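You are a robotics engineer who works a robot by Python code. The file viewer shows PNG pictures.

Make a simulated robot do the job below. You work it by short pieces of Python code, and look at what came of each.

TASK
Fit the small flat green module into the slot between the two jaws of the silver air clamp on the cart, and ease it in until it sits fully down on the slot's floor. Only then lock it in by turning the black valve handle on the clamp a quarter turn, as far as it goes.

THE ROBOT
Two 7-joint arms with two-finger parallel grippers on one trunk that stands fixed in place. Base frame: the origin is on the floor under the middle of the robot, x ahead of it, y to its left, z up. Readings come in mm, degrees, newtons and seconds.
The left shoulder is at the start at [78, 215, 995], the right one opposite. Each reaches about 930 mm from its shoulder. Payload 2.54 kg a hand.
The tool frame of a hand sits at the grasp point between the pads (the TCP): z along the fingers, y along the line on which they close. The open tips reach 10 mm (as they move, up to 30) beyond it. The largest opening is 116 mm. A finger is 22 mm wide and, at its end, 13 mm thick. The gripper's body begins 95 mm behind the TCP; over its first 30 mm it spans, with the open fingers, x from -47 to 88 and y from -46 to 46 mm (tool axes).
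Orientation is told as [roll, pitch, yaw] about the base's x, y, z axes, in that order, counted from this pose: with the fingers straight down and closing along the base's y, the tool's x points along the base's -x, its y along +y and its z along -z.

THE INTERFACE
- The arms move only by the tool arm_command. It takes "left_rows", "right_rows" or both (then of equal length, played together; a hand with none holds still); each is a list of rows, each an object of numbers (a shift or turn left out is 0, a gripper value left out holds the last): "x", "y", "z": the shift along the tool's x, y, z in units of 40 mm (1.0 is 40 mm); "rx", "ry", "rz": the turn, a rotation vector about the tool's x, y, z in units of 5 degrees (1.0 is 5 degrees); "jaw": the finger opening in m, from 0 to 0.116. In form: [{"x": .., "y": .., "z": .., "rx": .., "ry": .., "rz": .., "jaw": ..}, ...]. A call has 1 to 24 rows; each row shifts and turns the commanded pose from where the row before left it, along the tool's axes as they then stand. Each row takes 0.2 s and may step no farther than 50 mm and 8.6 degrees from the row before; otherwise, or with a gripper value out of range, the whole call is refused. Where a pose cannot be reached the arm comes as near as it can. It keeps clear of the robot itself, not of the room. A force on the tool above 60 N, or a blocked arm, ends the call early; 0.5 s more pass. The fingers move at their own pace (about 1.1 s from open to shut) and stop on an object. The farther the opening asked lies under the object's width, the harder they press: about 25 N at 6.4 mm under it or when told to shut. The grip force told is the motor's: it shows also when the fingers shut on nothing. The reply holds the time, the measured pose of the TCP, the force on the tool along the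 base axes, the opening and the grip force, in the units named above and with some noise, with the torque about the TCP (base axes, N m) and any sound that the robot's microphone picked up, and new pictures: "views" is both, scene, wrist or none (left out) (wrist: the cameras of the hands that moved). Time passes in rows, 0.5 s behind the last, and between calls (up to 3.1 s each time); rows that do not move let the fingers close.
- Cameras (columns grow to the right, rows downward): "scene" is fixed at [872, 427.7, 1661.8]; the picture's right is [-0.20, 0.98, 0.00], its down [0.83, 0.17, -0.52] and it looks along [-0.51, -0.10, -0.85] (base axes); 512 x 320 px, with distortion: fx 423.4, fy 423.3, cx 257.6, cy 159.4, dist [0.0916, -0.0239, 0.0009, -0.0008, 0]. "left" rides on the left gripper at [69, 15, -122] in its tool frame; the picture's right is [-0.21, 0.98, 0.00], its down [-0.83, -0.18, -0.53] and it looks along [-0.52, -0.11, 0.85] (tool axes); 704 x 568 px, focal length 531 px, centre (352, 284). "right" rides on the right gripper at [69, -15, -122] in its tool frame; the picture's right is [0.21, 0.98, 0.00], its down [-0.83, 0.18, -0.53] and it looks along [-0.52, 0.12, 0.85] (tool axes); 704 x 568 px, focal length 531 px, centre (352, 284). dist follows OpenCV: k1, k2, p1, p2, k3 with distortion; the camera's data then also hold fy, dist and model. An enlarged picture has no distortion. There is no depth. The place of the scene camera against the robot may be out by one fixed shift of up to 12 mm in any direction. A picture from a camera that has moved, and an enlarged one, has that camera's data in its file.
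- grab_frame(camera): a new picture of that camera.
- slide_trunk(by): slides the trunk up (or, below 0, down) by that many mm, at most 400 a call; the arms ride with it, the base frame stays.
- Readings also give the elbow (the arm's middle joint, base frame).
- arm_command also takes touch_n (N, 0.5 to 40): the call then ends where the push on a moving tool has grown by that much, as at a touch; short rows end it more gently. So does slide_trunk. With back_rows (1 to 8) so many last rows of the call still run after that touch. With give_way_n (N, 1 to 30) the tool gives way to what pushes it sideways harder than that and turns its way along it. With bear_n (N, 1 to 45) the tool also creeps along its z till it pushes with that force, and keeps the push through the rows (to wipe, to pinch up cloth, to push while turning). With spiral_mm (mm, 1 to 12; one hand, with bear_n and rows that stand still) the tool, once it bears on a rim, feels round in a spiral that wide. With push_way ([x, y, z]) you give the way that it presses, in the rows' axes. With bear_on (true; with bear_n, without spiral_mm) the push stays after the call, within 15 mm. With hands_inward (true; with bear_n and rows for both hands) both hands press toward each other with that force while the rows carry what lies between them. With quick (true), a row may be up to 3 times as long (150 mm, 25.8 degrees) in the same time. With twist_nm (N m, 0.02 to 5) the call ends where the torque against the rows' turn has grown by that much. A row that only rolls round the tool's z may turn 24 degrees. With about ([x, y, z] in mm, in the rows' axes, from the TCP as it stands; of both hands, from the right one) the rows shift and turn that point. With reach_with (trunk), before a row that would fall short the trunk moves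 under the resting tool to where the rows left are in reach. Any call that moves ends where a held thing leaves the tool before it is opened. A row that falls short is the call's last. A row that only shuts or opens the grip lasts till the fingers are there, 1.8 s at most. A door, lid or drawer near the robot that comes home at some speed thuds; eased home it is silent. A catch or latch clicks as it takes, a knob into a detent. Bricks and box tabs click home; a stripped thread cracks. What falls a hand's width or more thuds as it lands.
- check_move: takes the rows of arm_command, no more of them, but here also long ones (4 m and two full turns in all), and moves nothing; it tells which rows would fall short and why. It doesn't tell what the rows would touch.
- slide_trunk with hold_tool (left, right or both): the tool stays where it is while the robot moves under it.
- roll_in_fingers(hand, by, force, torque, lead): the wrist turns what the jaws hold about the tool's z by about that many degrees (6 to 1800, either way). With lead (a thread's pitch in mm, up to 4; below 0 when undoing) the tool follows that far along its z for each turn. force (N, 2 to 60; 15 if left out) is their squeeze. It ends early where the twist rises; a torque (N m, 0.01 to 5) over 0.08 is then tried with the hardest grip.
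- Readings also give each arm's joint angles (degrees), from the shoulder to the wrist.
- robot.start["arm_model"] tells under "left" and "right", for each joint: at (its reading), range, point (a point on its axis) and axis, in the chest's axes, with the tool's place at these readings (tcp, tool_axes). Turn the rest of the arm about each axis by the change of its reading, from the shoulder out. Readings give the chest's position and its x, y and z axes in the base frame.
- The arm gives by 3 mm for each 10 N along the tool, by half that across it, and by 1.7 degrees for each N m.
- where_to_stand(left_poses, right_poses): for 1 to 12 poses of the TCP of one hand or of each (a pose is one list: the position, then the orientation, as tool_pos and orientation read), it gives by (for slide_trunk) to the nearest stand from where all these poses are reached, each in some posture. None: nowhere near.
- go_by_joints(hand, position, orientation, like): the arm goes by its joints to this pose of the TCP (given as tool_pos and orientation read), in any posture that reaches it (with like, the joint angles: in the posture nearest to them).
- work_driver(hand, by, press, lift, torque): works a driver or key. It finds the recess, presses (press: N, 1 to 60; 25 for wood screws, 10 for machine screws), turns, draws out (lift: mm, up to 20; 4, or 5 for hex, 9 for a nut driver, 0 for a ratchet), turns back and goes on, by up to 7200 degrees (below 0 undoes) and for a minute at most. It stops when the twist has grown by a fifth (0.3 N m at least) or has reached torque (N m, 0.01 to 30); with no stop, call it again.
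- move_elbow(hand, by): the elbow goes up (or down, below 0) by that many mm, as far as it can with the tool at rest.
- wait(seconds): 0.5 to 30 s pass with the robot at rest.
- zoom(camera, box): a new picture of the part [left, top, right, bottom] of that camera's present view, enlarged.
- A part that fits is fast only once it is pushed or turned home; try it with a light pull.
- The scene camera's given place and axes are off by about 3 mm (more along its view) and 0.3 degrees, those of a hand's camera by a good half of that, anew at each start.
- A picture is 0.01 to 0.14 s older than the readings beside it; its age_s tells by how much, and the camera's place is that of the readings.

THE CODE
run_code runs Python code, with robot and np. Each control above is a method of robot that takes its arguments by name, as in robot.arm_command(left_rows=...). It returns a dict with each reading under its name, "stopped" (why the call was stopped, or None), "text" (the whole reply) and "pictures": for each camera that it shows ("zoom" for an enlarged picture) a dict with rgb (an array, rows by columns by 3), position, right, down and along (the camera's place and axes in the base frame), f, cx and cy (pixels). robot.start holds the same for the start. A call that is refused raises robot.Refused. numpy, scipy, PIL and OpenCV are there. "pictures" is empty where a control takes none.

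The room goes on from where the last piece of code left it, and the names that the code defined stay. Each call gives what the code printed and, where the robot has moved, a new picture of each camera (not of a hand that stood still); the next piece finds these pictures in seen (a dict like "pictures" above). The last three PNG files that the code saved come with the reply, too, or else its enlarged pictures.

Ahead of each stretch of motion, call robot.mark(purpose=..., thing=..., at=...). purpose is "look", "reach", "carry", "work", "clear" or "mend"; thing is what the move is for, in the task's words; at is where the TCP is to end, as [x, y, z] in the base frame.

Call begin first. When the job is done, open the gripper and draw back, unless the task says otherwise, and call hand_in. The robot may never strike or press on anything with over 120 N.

Request:
begin()

```text
The code runs in /workdir/runs/start0.
time_s: 0.0
left_tool_pos: [300.4, 448.6, 1136.2]
left_orientation: [0.0, 0.0, 0.1]
left_contact_force: [-0.5, -0.1, -1.0]
left_wrist_torque: [0.01, -0.03, -0.02]
left_finger_gap: 116.0
left_grasp_force: 0.0
left_joint angles: [128.3, -13.8, 64.0, 94.8, 45.0, 115.2, 79.4]
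left_elbow: [342.5, 148.5, 1216.6]
right_tool_pos: [407.5, 28.3, 1119.1]
right_orientation: [0.0, 0.1, -0.1]
right_contact_force: [0.1, 0.5, -0.6]
right_wrist_torque: [0.01, -0.02, 0.0]
right_finger_gap: 116.0
right_grasp_force: 0.0
right_joint angles: [125.2, 12.3, -72.9, 82.8, -55.4, 115.2, -96.2]
right_elbow: [357.6, -272.1, 1198.5]
trunk travel left (down, up): [-231.0, 58.0]
chest position: [47.4, -0.3, 994.0]
chest axes: [[1.0, 0.0, 0.0], [0.0, 1.0, 0.0], [0.0, 0.0, 1.0]]
at 0 s; pictures: scene, right, left
```

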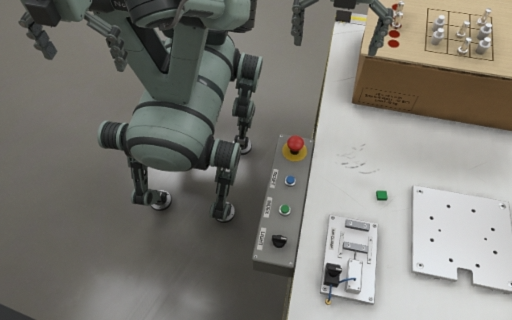

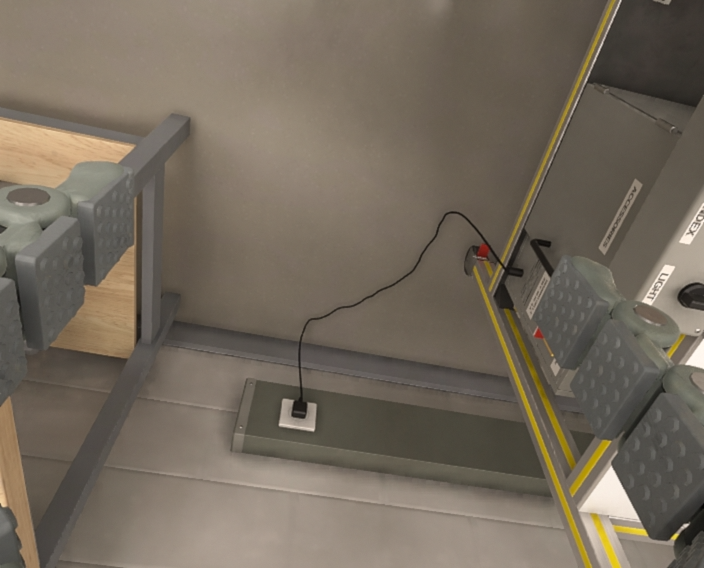

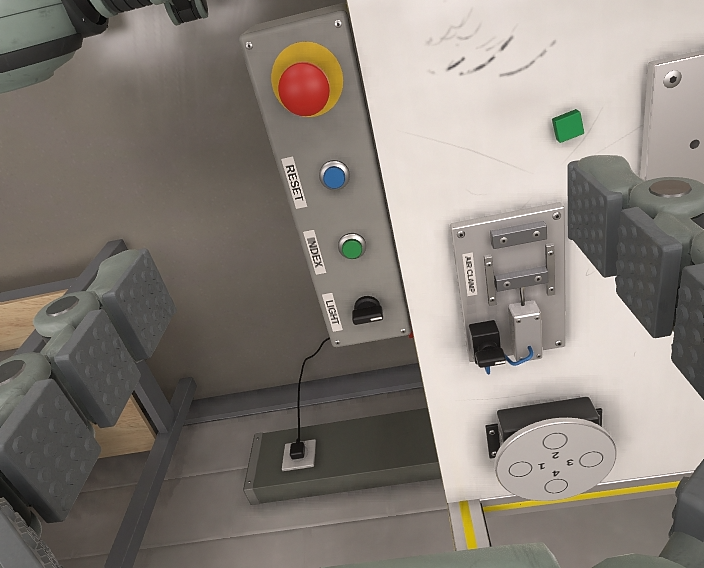

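```python
from PIL import Image
import cv2
S=robot.start
print(S.keys())
for k,p in S['pictures'].items():
    print(k,{a:(b if a!='rgb' else b.shape) for a,b in p.items()})
print(S['arm_model'])
def save(p,n): Image.fromarray(p['rgb']).save(n)
z1=robot.zoom(camera='left',box=[430,190,600,390]); 
z2=robot.zoom(camera='scene',box=[300,180,420,310])
z3=robot.zoom(camera='left',box=[530,90,610,160])
for z in (z1,z2,z3): print({a:(b if a!='rgb' else b.shape) for a,b in z['pictures']['zoom'].items()})
```

```text
dict_keys(['stopped', 'text', 'time_s', 'left_tool_pos', 'left_orientation', 'left_contact_force', 'left_wrist_torque', 'left_finger_gap', 'left_grasp_force', 'left_joint angles', 'left_elbow', 'right_tool_pos', 'right_orientation', 'right_contact_force', 'right_wrist_torque', 'right_finger_gap', 'right_grasp_force', 'right_joint angles', 'right_elbow', 'trunk travel left (down, up)', 'chest position', 'chest axes', 'pictures', 'arm_model'])
scene {'position': array([ 872. ,  427.7, 1661.8]), 'right': array([-0.2005,  0.9797,  0.    ]), 'down': array([ 0.8346,  0.1708, -0.5237]), 'along': array([-0.513 , -0.105 , -0.8519]), 'f': 423.4, 'cx': 257.6, 'cy': 159.4, 'fy': 423.3, 'dist': array([ 0.0916, -0.0239,  0.0009, -0.0008,  0.    ]), 'model': 'radial', 'age_s': 0.086, 'rgb': (320, 512, 3)}
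right {'position': array([ 336.3,   12.2, 1240.6]), 'right': array([-2.141e-01,  9.768e-01,  3.000e-04]), 'down': array([0.826 , 0.1809, 0.5339]), 'along': array([ 0.5215,  0.1146, -0.8455]), 'f': 530.6, 'cx': 352.0, 'cy': 284.0, 'age_s': 0.046, 'rgb': (568, 704, 3)}
left {'position': array([ 231.5,  462.6, 1259.2]), 'right': array([0.2166, 0.9762, 0.0017]), 'down': array([ 0.8256, -0.1841,  0.5333]), 'along': array([ 0.521 , -0.1142, -0.8459]), 'f': 530.6, 'cx': 352.0, 'cy': 284.0, 'age_s': 0.039, 'rgb': (568, 704, 3)}
{'left': {'at': [128.35, -13.82, 64.02, 94.75, 45.01, 115.16, 79.43], 'range': [[-66.0, 170.0], [-23.0, 147.0], [-147.0, 147.0], [2.0, 144.0], [-164.0, 164.0], [-115.0, 115.0], [-172.0, 172.0]], 'point': [[30.0, 150.6, 0.0], [30.0, 215.0, 0.0], [110.0, 189.9, 63.3], [294.5, 148.9, 220.4], [291.4, 242.3, 279.5], [253.0, 448.0, 377.8], [253.0, 448.0, 322.8]], 'axis': [[0.0, -1.0, 0.0], [-0.6204, 0.0, 0.7843], [-0.7616, 0.2389, -0.6024], [-0.6398, -0.4254, 0.6401], [0.1661, -0.8897, -0.4253], [-0.983, -0.1835, 0.0], [0.0001, -0.0001, 1.0]], 'slides': [False, False, False, False, False, False, False], 'tcp': [253.0, 448.1, 142.8], 'tool_axes': [[-1.0, -0.0001, 0.0001], [-0.0001, 1.0, 0.0001], [-0.0001, 0.0001, -1.0]]}, 'right': {'at': [125.18, 12.34, -72.89, 82.81, -55.42, 115.16, -96.17], 'range': [[-66.0, 170.0], [-23.0, 147.0], [-147.0, 147.0], [2.0, 144.0], [-164.0, 164.0], [-115.0, 115.0], [-172.0, 172.0]], 'point': [[30.0, -150.6, 0.0], [30.0, -215.0, 0.0], [113.8, -237.4, 59.1], [309.4, -271.1, 204.2], [335.8, -179.8, 260.8], [358.3, 28.2, 359.2], [358.4, 28.2, 304.2]], 'axis': [[0.0, -1.0, 0.0], [0.5762, 0.0, -0.8173], [0.7984, -0.2137, 0.5629], [-0.6021, -0.2874, 0.7449], [0.0973, 0.8996, 0.4257], [-0.9942, 0.1076, -0.0001], [0.0002, 0.0005, -1.0]],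 'slides': [False, False, False, False, False, False, False], 'tcp': [358.4, 28.3, 124.2], 'tool_axes': [[-1.0, 0.0001, -0.0002], [0.0001, 1.0, 0.0005], [0.0002, 0.0005, -1.0]]}}
{'position': array([ 231.5,  462.6, 1259.2]), 'right': array([0.2166, 0.9762, 0.0017]), 'down': array([ 0.8256, -0.1841,  0.5333]), 'along': array([ 0.521 , -0.1142, -0.8459]), 'f': 1506.8, 'cx': -110.9, 'cy': 267.0, 'age_s': 0.039, 'rgb': (568, 704, 3)}
{'position': array([ 872. ,  427.7, 1661.8]), 'right': array([-0.2005,  0.9797,  0.    ]), 'down': array([ 0.8346,  0.1708, -0.5237]), 'along': array([-0.513 , -0.105 , -0.8519]), 'f': 1054.1, 'cx': 3.9, 'cy': -50.6, 'age_s': 0.086, 'rgb': (320, 512, 3)}
{'position': array([ 231.5,  462.6, 1259.2]), 'right': array([0.2166, 0.9762, 0.0017]), 'down': array([ 0.8256, -0.1841,  0.5333]), 'along': array([ 0.521 , -0.1142, -0.8459]), 'f': 4305.2, 'cx': -1416.9, 'cy': 1574.2, 'age_s': 0.039, 'rgb': (568, 704, 3)}
at 0 s; pictures: 002_zoom.png, 003_zoom.png, 004_zoom.png
```

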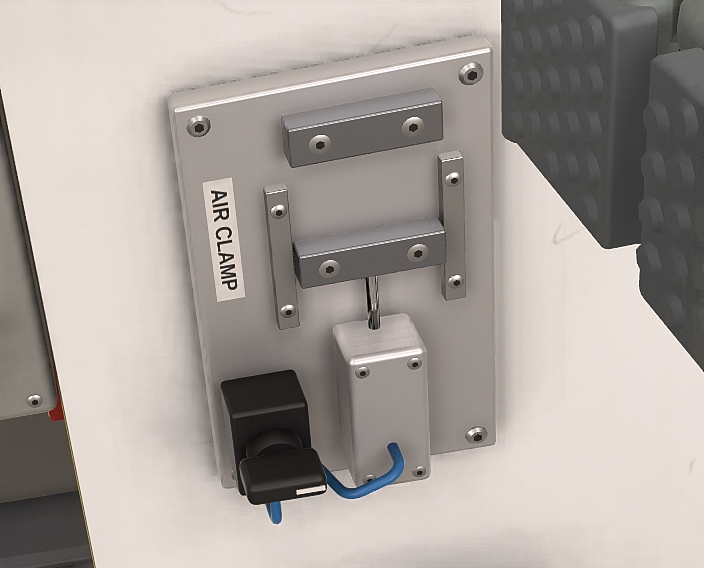

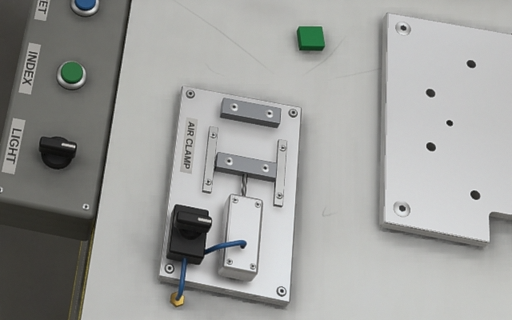

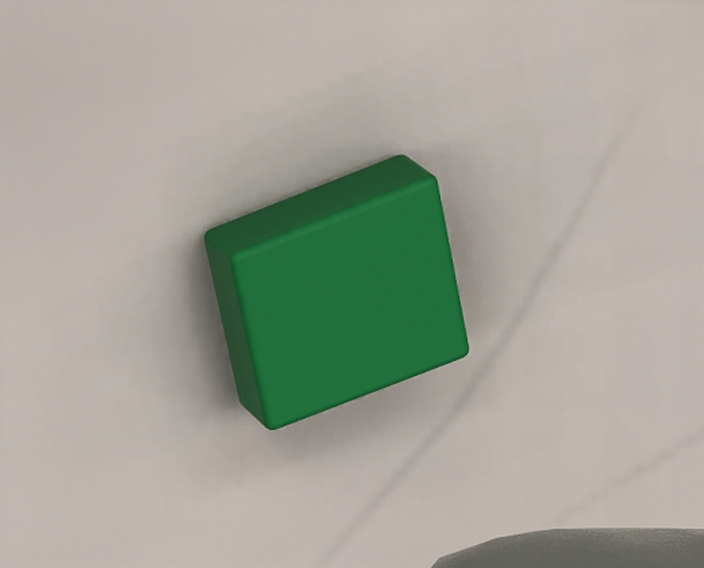

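```python
def Z(cam,box): return robot.zoom(camera=cam,box=box)['pictures']['zoom']
La=Z('left',[465,215,570,310]); Sa=Z('scene',[325,210,385,262]); Sm=Z('scene',[360,180,405,210])
Lm=z3['pictures']['zoom']; L1=z1['pictures']['zoom']; S1=z2['pictures']['zoom']
def big(p,n,s=2):
    im=Image.fromarray(p['rgb']); im.resize((im.width*s,im.height*s),Image.LANCZOS).save(n)
big(La,'a.png');big(Sa,'b.png');big(Sm,'c.png')
for z in (La,Sa,Sm): print({a:(b if a!='rgb' else b.shape) for a,b in z.items()})
```

```text
{'position': array([ 231.5,  462.6, 1259.2]), 'right': array([0.2166, 0.9762, 0.0017]), 'down': array([ 0.8256, -0.1841,  0.5333]), 'along': array([ 0.521 , -0.1142, -0.8459]), 'f': 3172.3, 'cx': -637.5, 'cy': 412.5, 'age_s': 0.039, 'rgb': (568, 704, 3)}
{'position': array([ 872. ,  427.7, 1661.8]), 'right': array([-0.2005,  0.9797,  0.    ]), 'down': array([ 0.8346,  0.1708, -0.5237]), 'along': array([-0.513 , -0.105 , -0.8519]), 'f': 2621.4, 'cx': -342.2, 'cy': -310.7, 'age_s': 0.086, 'rgb': (320, 512, 3)}
{'position': array([ 872. ,  427.7, 1661.8]), 'right': array([-0.2005,  0.9797,  0.    ]), 'down': array([ 0.8346,  0.1708, -0.5237]), 'along': array([-0.513 , -0.105 , -0.8519]), 'f': 4532.9, 'cx': -1070.0, 'cy': -218.0, 'age_s': 0.086, 'rgb': (320, 512, 3)}
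at 0 s; pictures: a.png, b.png, c.png
```

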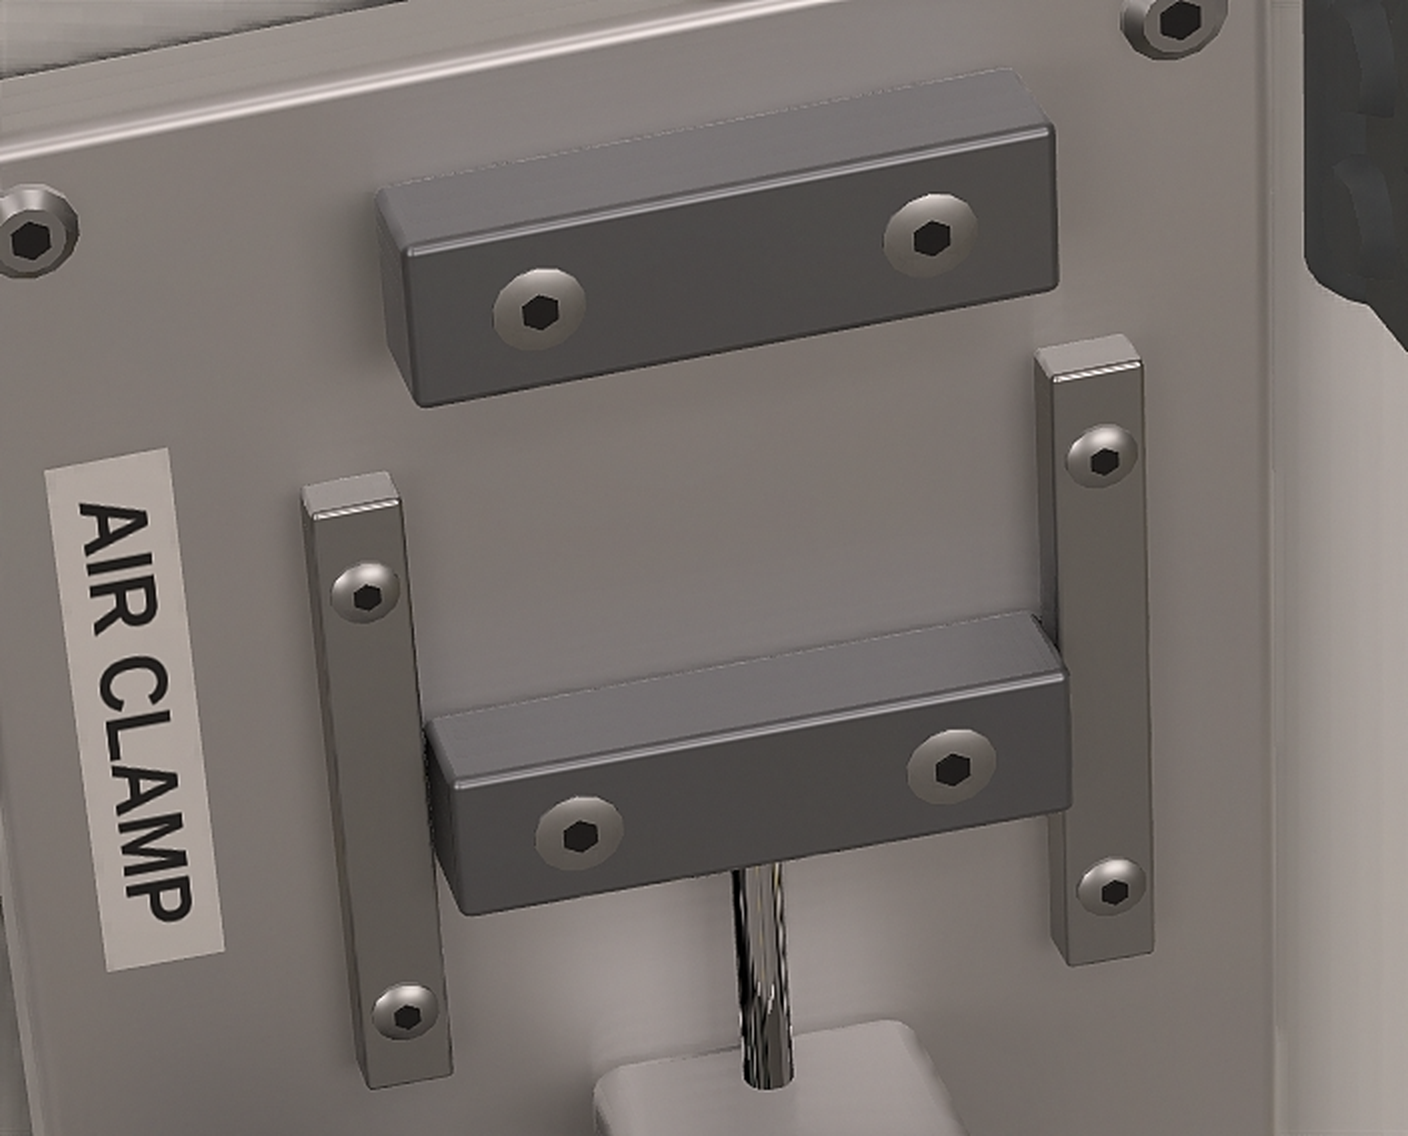

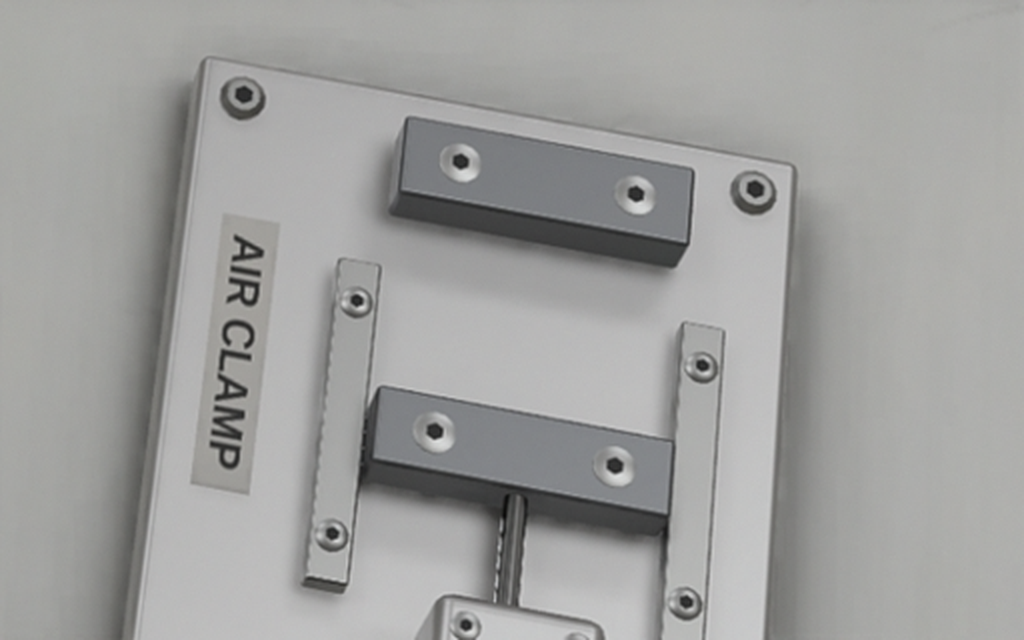

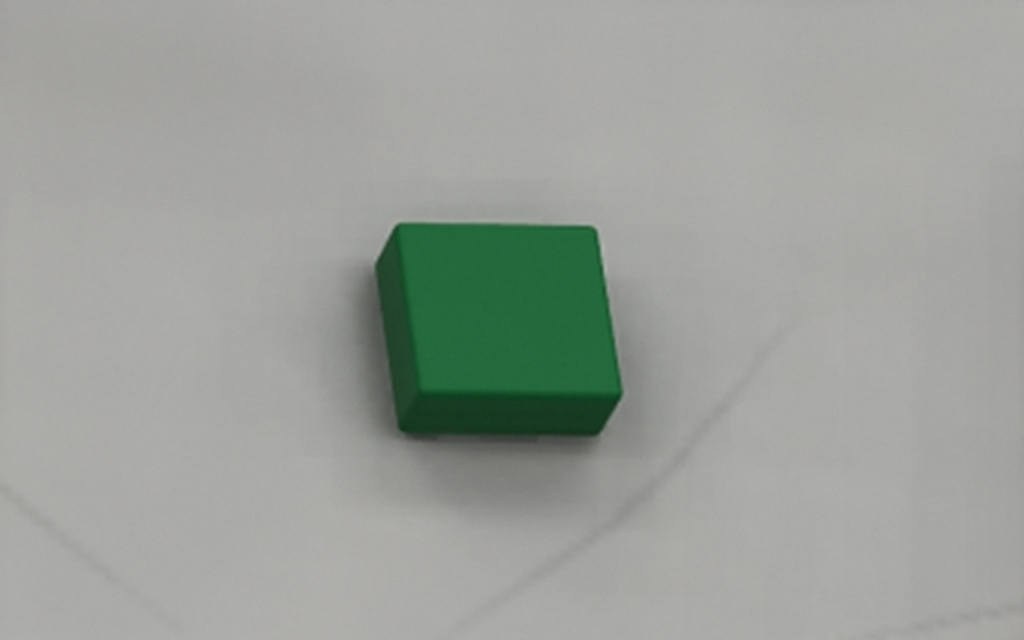

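```python
np.set_printoptions(precision=2,suppress=True,linewidth=150)
def ray(p,uv,s=1):
    u,v=uv[0]/s,uv[1]/s
    d=p['along']+p['right']*(u-p['cx'])/p['f']+p['down']*(v-p['cy'])/p['f']
    return np.array(p['position'],float),d/np.linalg.norm(d)
def tri(*rs):
    A=np.zeros((3,3));b=np.zeros(3)
    for o,d in rs:
        M=np.eye(3)-np.outer(d,d);A+=M;b+=M@o
    x=np.linalg.solve(A,b)
    return x,[ (np.eye(3)-np.outer(d,d))@(x-o) for o,d in rs][0]
def onz(p,uv,z,s=1):
    o,d=ray(p,uv,s);return o+d*(z-o[2])/d[2]
def proj(p,X,s=1):
    d=np.array(X)-p['position'];w=d@p['along']
    return np.array([p['cx']+p['f']*(d@p['right'])/w,p['cy']+p['f']*(d@p['down'])/w])*s
pairs={'fs1':((540,312),(460,161)),'fs2':((932,238),(636,193)),'ms1':((580,836),(435,431)),'ms2':((953,770),(615,465)),
'r1':((367,597),(357,300)),'r2':((407,1017),(332,533)),'r3':((1104,461),(702,366)),'r4':((1114,892),(686,601)),
'c1':((31,240),(244,94)),'c2':((1180,20),(755,189)),
'fj_in1':((418,407),(400,190)),'fj_in2':((1058,288),(690,245)),'mj_in1':((454,783),(381,387)),'mj_in2':((1068,671),(674,440))}
for k,(a,b) in pairs.items(): print(k,*tri(ray(La,a,2),ray(Sa,b,2)))
for a,b in [((233,256),(398,223)),((438,176),(597,226)),((470,354),(623,393)),((270,431),(419,391))]:
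    print('mod',*tri(ray(Lm,a),ray(Sm,b,2)))
for a,b in [((204,233),(375,266)),((240,403),(399,433))]:
    print('modbot',*tri(ray(Lm,a),ray(Sm,b,2)))
Lv=Z('left',[455,310,535,380]); Sv=Z('scene',[310,255,365,295])
big(Lv,'a.png');big(Sv,'b.png')
```

```text
fs1 [483.32 549.43 825.69] [ 0.05 -0.94 -0.16]
fs2 [483.28 579.19 825.93] [ 0.07 -0.75 -0.17]
ms1 [532.48 549.58 825.2 ] [ 0.04 -0.82 -0.14]
ms2 [532.49 579.29 825.48] [ 0.06 -0.74 -0.16]
r1 [509.62 535.36 819.81] [ 0.04 -0.94 -0.13]
r2 [551.36 535.36 819.51] [ 0.03 -0.93 -0.13]
r3 [509.75 593.42 819.91] [ 0.07 -0.73 -0.17]
r4 [551.33 593.44 819.83] [ 0.06 -0.68 -0.16]
c1 [473.86 512.87 816.09] [ 0.02 -1.08 -0.12]
c2 [473.99 600.96 816.47] [ 0.08 -0.71 -0.18]
fj_in1 [490.26 539.9  824.62] [ 0.04 -0.85 -0.13]
fj_in2 [490.44 588.95 824.76] [ 0.06 -0.63 -0.15]
mj_in1 [526.05 540.21 823.9 ] [ 0.04 -0.84 -0.13]
mj_in2 [525.73 588.82 824.48] [ 0.07 -0.76 -0.17]
mod [386.89 601.73 813.05] [ 0.09 -0.72 -0.2 ]
mod [383.13 622.19 813.23] [ 0.1  -0.69 -0.21]
mod [402.43 625.62 813.36] [ 0.09 -0.61 -0.19]
mod [406.28 605.08 813.12] [ 0.1  -0.82 -0.23]
modbot [387.1  601.68 803.56] [ 0.1  -0.82 -0.22]
modbot [406.32 605.23 803.34] [ 0.09 -0.73 -0.2 ]
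at 0 s; pictures: a.png, b.png
```

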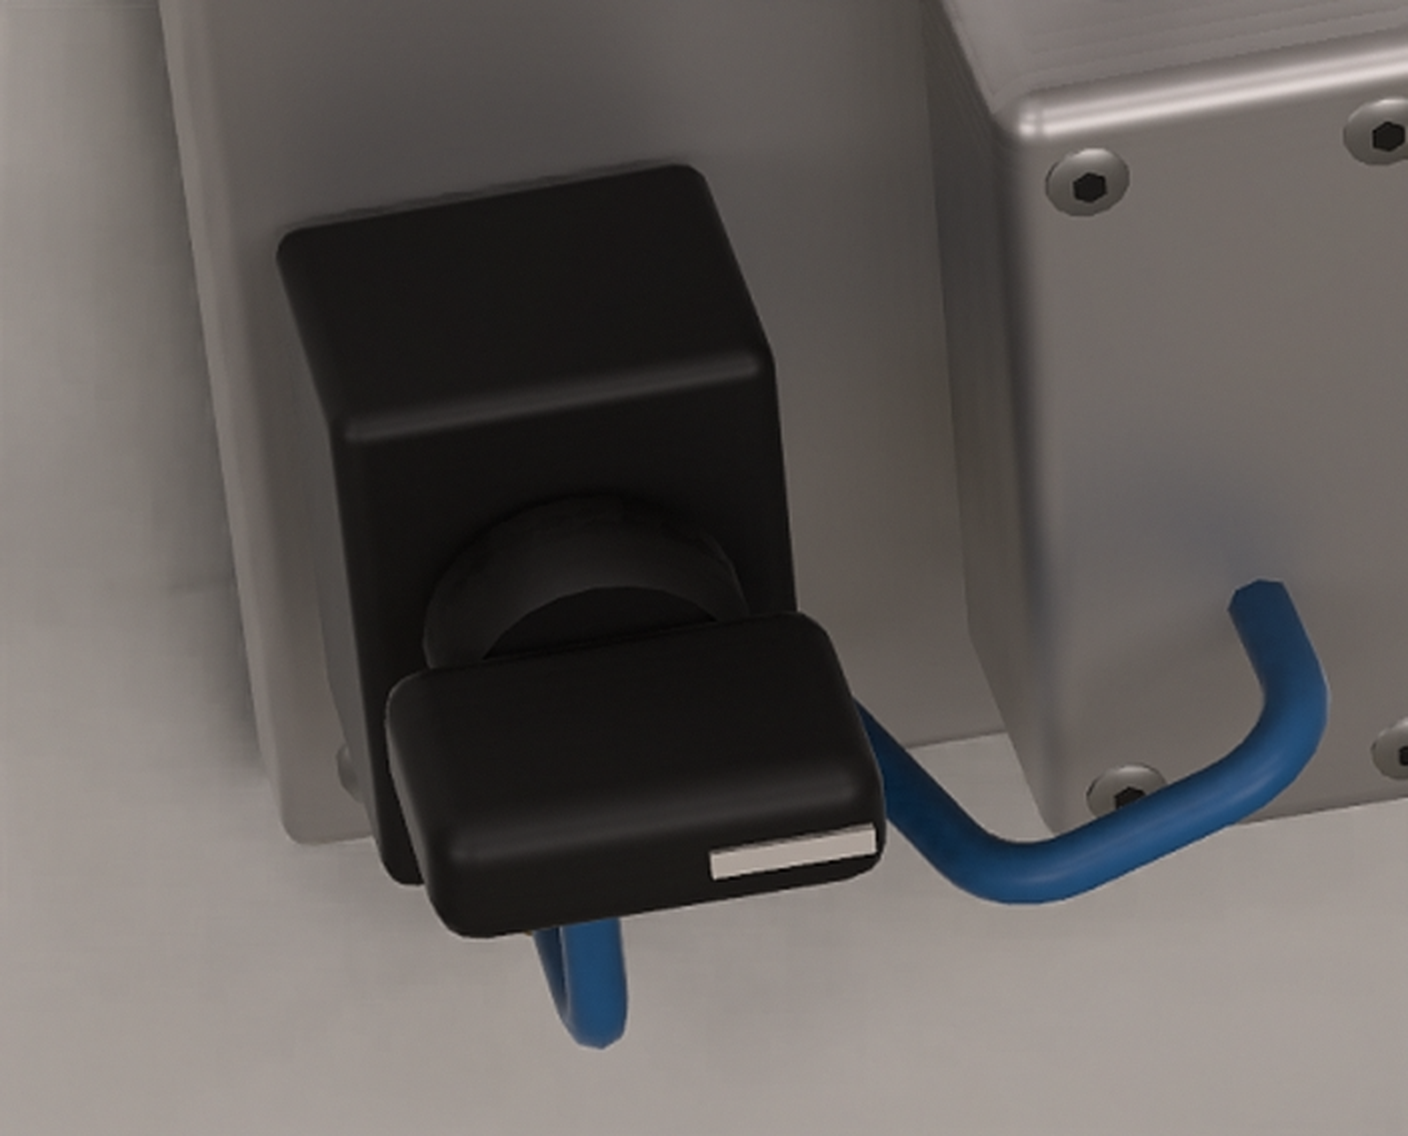

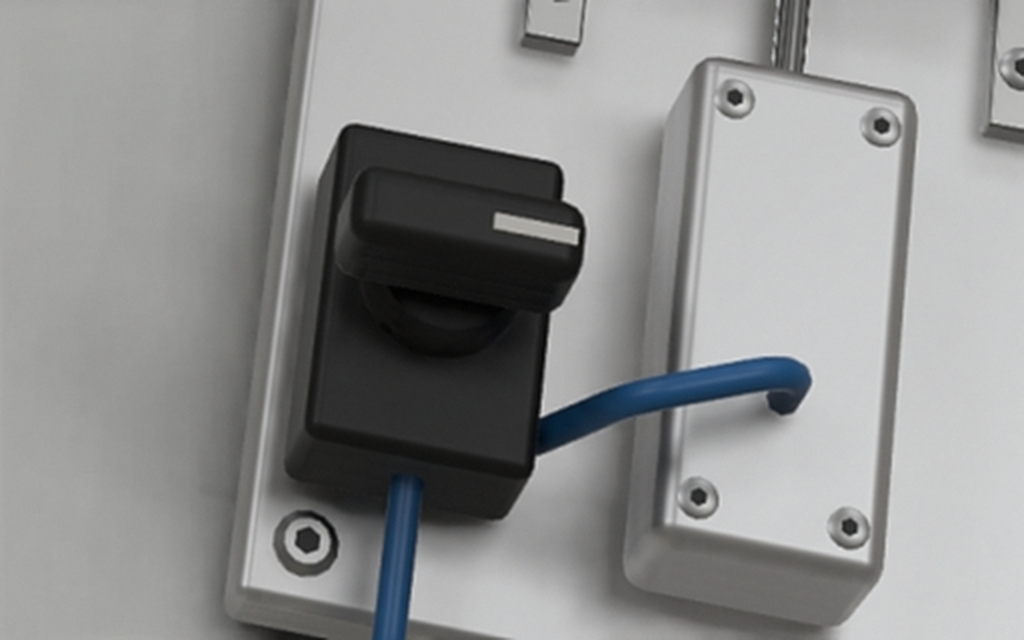

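```python
for k,(a,b) in {'mark_in1':((710,851),(495,211)),'mark_in2':((712,880),(493,230)),'mark_out1':((874,825),(579,227)),'mark_out2':((876,852),(578,246)),
 'cyl1':((1089,187),(736,97)),'cyl2':((1388,135),(881,125)),'cyl3':((1130,800),(699,496)),'hose':((1258,598),(783,402)),
 'body1':((340,432),(343,125)),'body2':((768,362),(562,163))}.items():
    print(k,*tri(ray(Lv,a,2),ray(Sv,b,2)))
for k,(a,b) in {'lab1':((44,470),(223,213)),'lab2':((167,447),(281,223)),'lab3':((225,951),(249,495)),'lab4':((107,972),(191,484))}.items():
    print(k,*tri(ray(La,a,2),ray(Sa,b,2)))
for poses in ([[395,614,815,0,0,10]],[[508,564,825,0,0,0]],[[600,525,860,0,0,90]],[[600,525,860,0,0,-90]],[[600,525,860,0,0,0]],[[600,525,860,0,0,180]],
  [[395,614,815,0,0,10],[508,564,825,0,0,0],[600,525,860,0,0,90],[600,525,860,0,0,0],[600,525,860,0,0,-90]]):
    print(poses,robot.where_to_stand(left_poses=poses))
```

```text
mark_in1 [596.98 525.53 859.78] [ 0.02 -0.81 -0.11]
mark_in2 [599.31 525.51 859.78] [ 0.02 -0.77 -0.1 ]
mark_out1 [596.95 535.4  859.92] [ 0.03 -0.73 -0.11]
mark_out2 [599.22 535.46 859.82] [ 0.03 -0.67 -0.1 ]
cyl1 [569.25 555.58 837.81] [ 0.04 -0.66 -0.12]
cyl2 [569.21 573.36 837.86] [ 0.05 -0.69 -0.14]
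cyl3 [618.94 555.62 837.5 ] [ 0.04 -0.68 -0.12]
hose [605.23 564.66 836.16] [ 0.04 -0.62 -0.12]
body1 [581.18 509.42 834.08] [ 0.01 -1.1  -0.11]
body2 [580.81 535.98 834.91] [ 0.03 -0.82 -0.12]
lab1 [495.84 511.92 813.97] [ 0.02 -1.04 -0.11]
lab2 [495.76 521.82 814.18] [ 0.02 -0.94 -0.11]
lab3 [545.41 521.83 813.84] [ 0.02 -1.   -0.12]
lab4 [545.44 512.   813.76] [ 0.01 -0.93 -0.1 ]
[[395, 614, 815, 0, 0, 10]] {'stopped': None, 'text': 'by: 0.0', 'by': 0.0, 'pictures': {}}
[[508, 564, 825, 0, 0, 0]] {'stopped': None, 'text': 'by: 0.0', 'by': 0.0, 'pictures': {}}
[[600, 525, 860, 0, 0, 90]] {'stopped': None, 'text': 'by: 0.0', 'by': 0.0, 'pictures': {}}
[[600, 525, 860, 0, 0, -90]] {'stopped': None, 'text': 'by: 0.0', 'by': 0.0, 'pictures': {}}
[[600, 525, 860, 0, 0, 0]] {'stopped': None, 'text': 'by: 0.0', 'by': 0.0, 'pictures': {}}
[[600, 525, 860, 0, 0, 180]] {'stopped': None, 'text': 'by: 0.0', 'by': 0.0, 'pictures': {}}
[[395, 614, 815, 0, 0, 10], [508, 564, 825, 0, 0, 0], [600, 525, 860, 0, 0, 90], [600, 525, 860, 0, 0, 0], [600, 525, 860, 0, 0, -90]] {'stopped': None, 'text': 'by: 0.0', 'by': 0.0, 'pictures': {}}
at 0 s; pictures: scene
```

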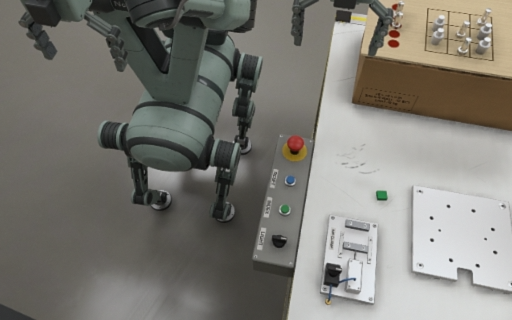

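```python
from scipy.spatial.transform import Rotation as Rot
R0=np.diag([-1.,1,-1])
def Rof(o): return Rot.from_euler('xyz',o,degrees=True).as_matrix()@R0
def mkrows(p0,R,poses):
    rows=[];p=np.array(p0,float)
    for q,Rq,j in poses:
        d=R.T@(np.array(q)-p)/40; rv=Rot.from_matrix(R.T@Rq).as_rotvec(degrees=True)/5
        r=dict(x=d[0],y=d[1],z=d[2],rx=rv[0],ry=rv[1],rz=rv[2]); r={k:float(v) for k,v in r.items()}
        if j is not None: r['jaw']=float(j)
        rows.append(r);p=np.array(q,float);R=Rq
    return rows
def bez(P,t):
    P=[np.array(x,float) for x in P]
    while len(P)>1: P=[a*(1-t)+b*t for a,b in zip(P[:-1],P[1:])]
    return P[0]
def path(p0,o0,ctrl,o1,n,jaw=None):
    out=[]
    for i in range(1,n+1):
        t=i/n; s=t*t*(3-2*t)
        out.append((bez([p0]+ctrl,s),Rof(np.array(o0)*(1-s)+np.array(o1)*s),jaw))
    return mkrows(p0,Rof(o0),out)
sc=S['pictures']['scene']
print('box',onz(sc,(352,103),803),onz(sc,(510,128),803),'plate',onz(sc,(414,186),813),onz(sc,(413,270),813))
rows=path(S['left_tool_pos'],S['left_orientation'],[[370,590,1080],[394.7,613.6,900]],[0,0,10],14,0.04)
print(robot.check_move(left_rows=rows)['text'])
big(Z('scene',[280,0,400,70]),'a.png'); big(Z('scene',[10,0,140,80]),'b.png'); big(Z('left',[540,130,704,350]),'c.png',1)
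```

```text
box [137.56 527.27 803.  ] [138.52 920.29 803.  ] plate [359.12 684.43 813.  ] [555.58 684.56 813.  ]
every row is in reach
at 0 s; pictures: scene, a.png, b.png, c.png
```

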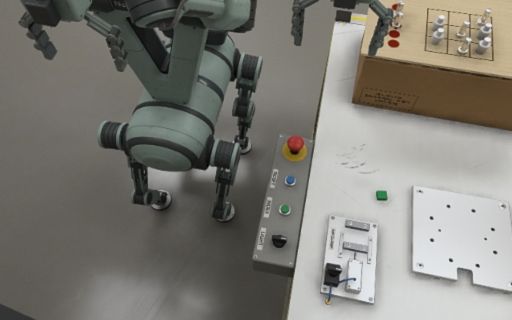

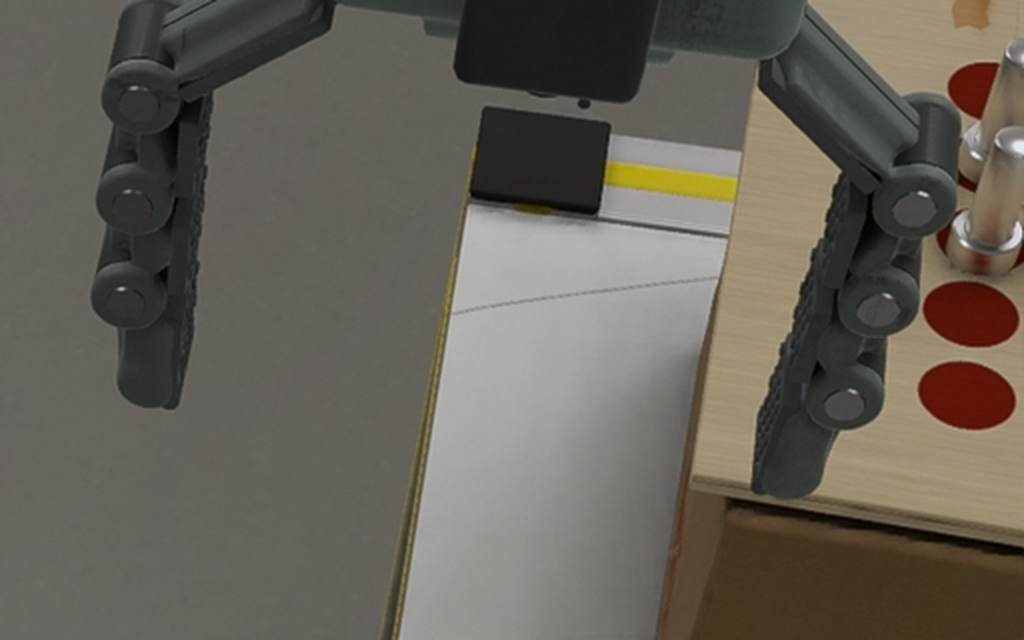

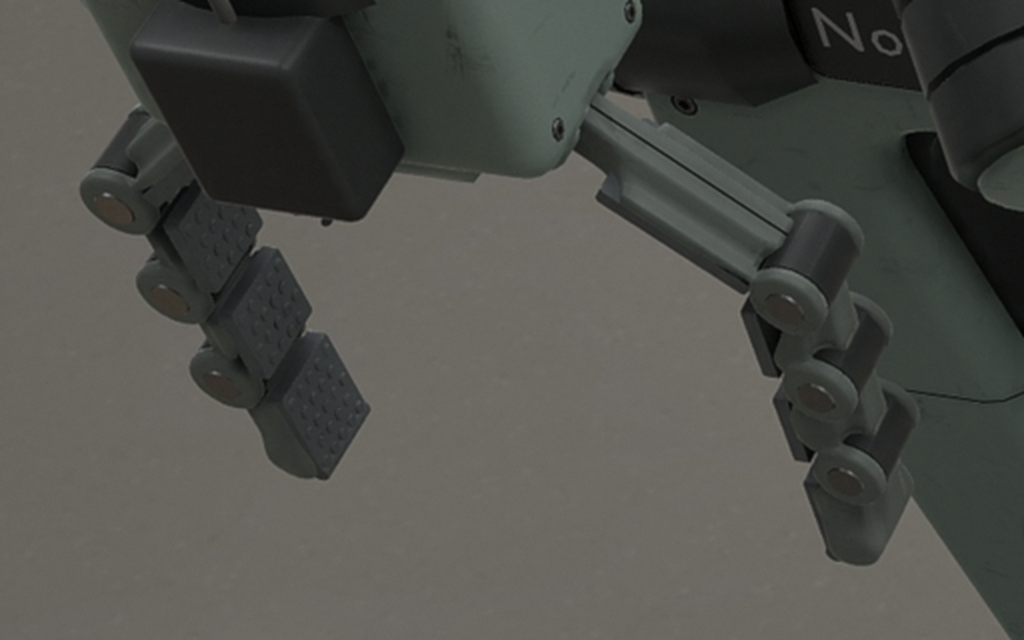

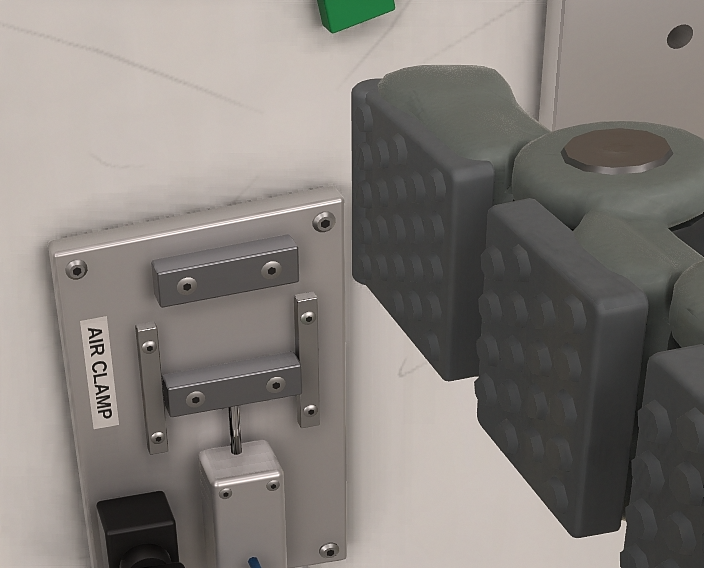

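```python
robot.mark(purpose='reach',thing='green module',at=[394.7,613.6,865])
rows=path(S['left_tool_pos'],S['left_orientation'],[[385,600,1080],[394.7,613.6,865]],[0,0,10],15,0.036)
r=robot.arm_command(left_rows=rows,views='both'); print(r['text'])
```

```text
time_s: 3.4
left_tool_pos: [395.5, 612.8, 866.6]
left_orientation: [0.0, 0.2, 10.1]
left_contact_force: [0.2, 0.9, 0.0]
left_wrist_torque: [0.05, 0.0, -0.01]
left_finger_gap: 35.9
left_grasp_force: 0.1
left_joint angles: [113.5, 6.3, 94.7, 89.0, 66.2, 83.6, 97.1]
left_elbow: [396.1, 273.6, 1130.3]
right_tool_pos: [407.6, 28.3, 1119.0]
right_orientation: [0.0, 0.1, -0.1]
right_contact_force: [-0.2, -0.3, 0.1]
right_wrist_torque: [-0.02, -0.07, 0.04]
right_finger_gap: 116.0
right_grasp_force: 0.1
right_joint angles: [125.2, 12.4, -72.9, 82.8, -55.4, 115.2, -96.2]
right_elbow: [357.6, -272.1, 1198.5]
left joints allow a turn about the tool's z of: [330.0, -80.0]
trunk travel left (down, up): [-231.0, 58.0]
chest position: [47.5, -0.3, 994.0]
chest axes: [[1.0, 0.0, -0.0001], [0.0, 1.0, 0.0], [0.0001, 0.0, 1.0]]
at 3 s; pictures: scene, left
```

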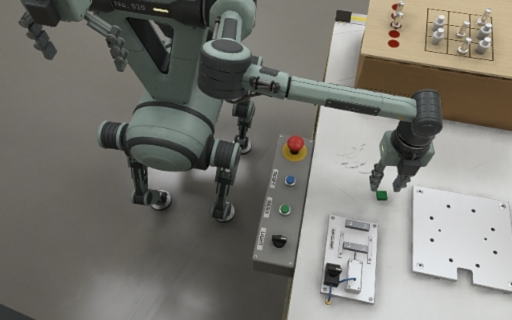

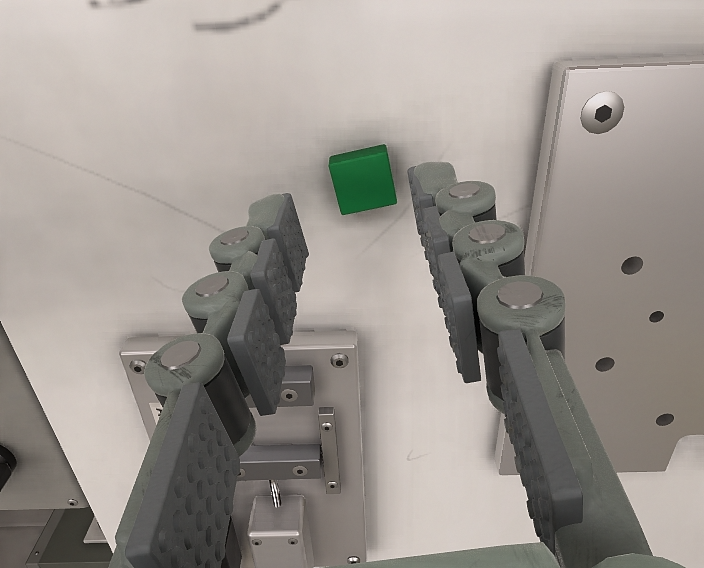

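```python
r1=r
L2=Z('left',[260,130,460,290]); S2=Z('scene',[360,165,420,205]); L2c=Z('left',[230,340,380,500])
big(L2,'a.png');big(S2,'b.png');big(L2c,'c.png')
print({a:(b if a!='rgb' else b.shape) for a,b in L2.items()})
```

```text
{'position': array([324.4, 615.5, 987.2]), 'right': array([ 0.04,  1.  , -0.  ]), 'down': array([ 0.85, -0.03,  0.53]), 'along': array([ 0.53, -0.02, -0.85]), 'f': 1867.6, 'cx': 323.8, 'cy': 544.5, 'age_s': 0.041, 'rgb': (568, 704, 3)}
at 3 s; pictures: a.png, b.png, c.png
```

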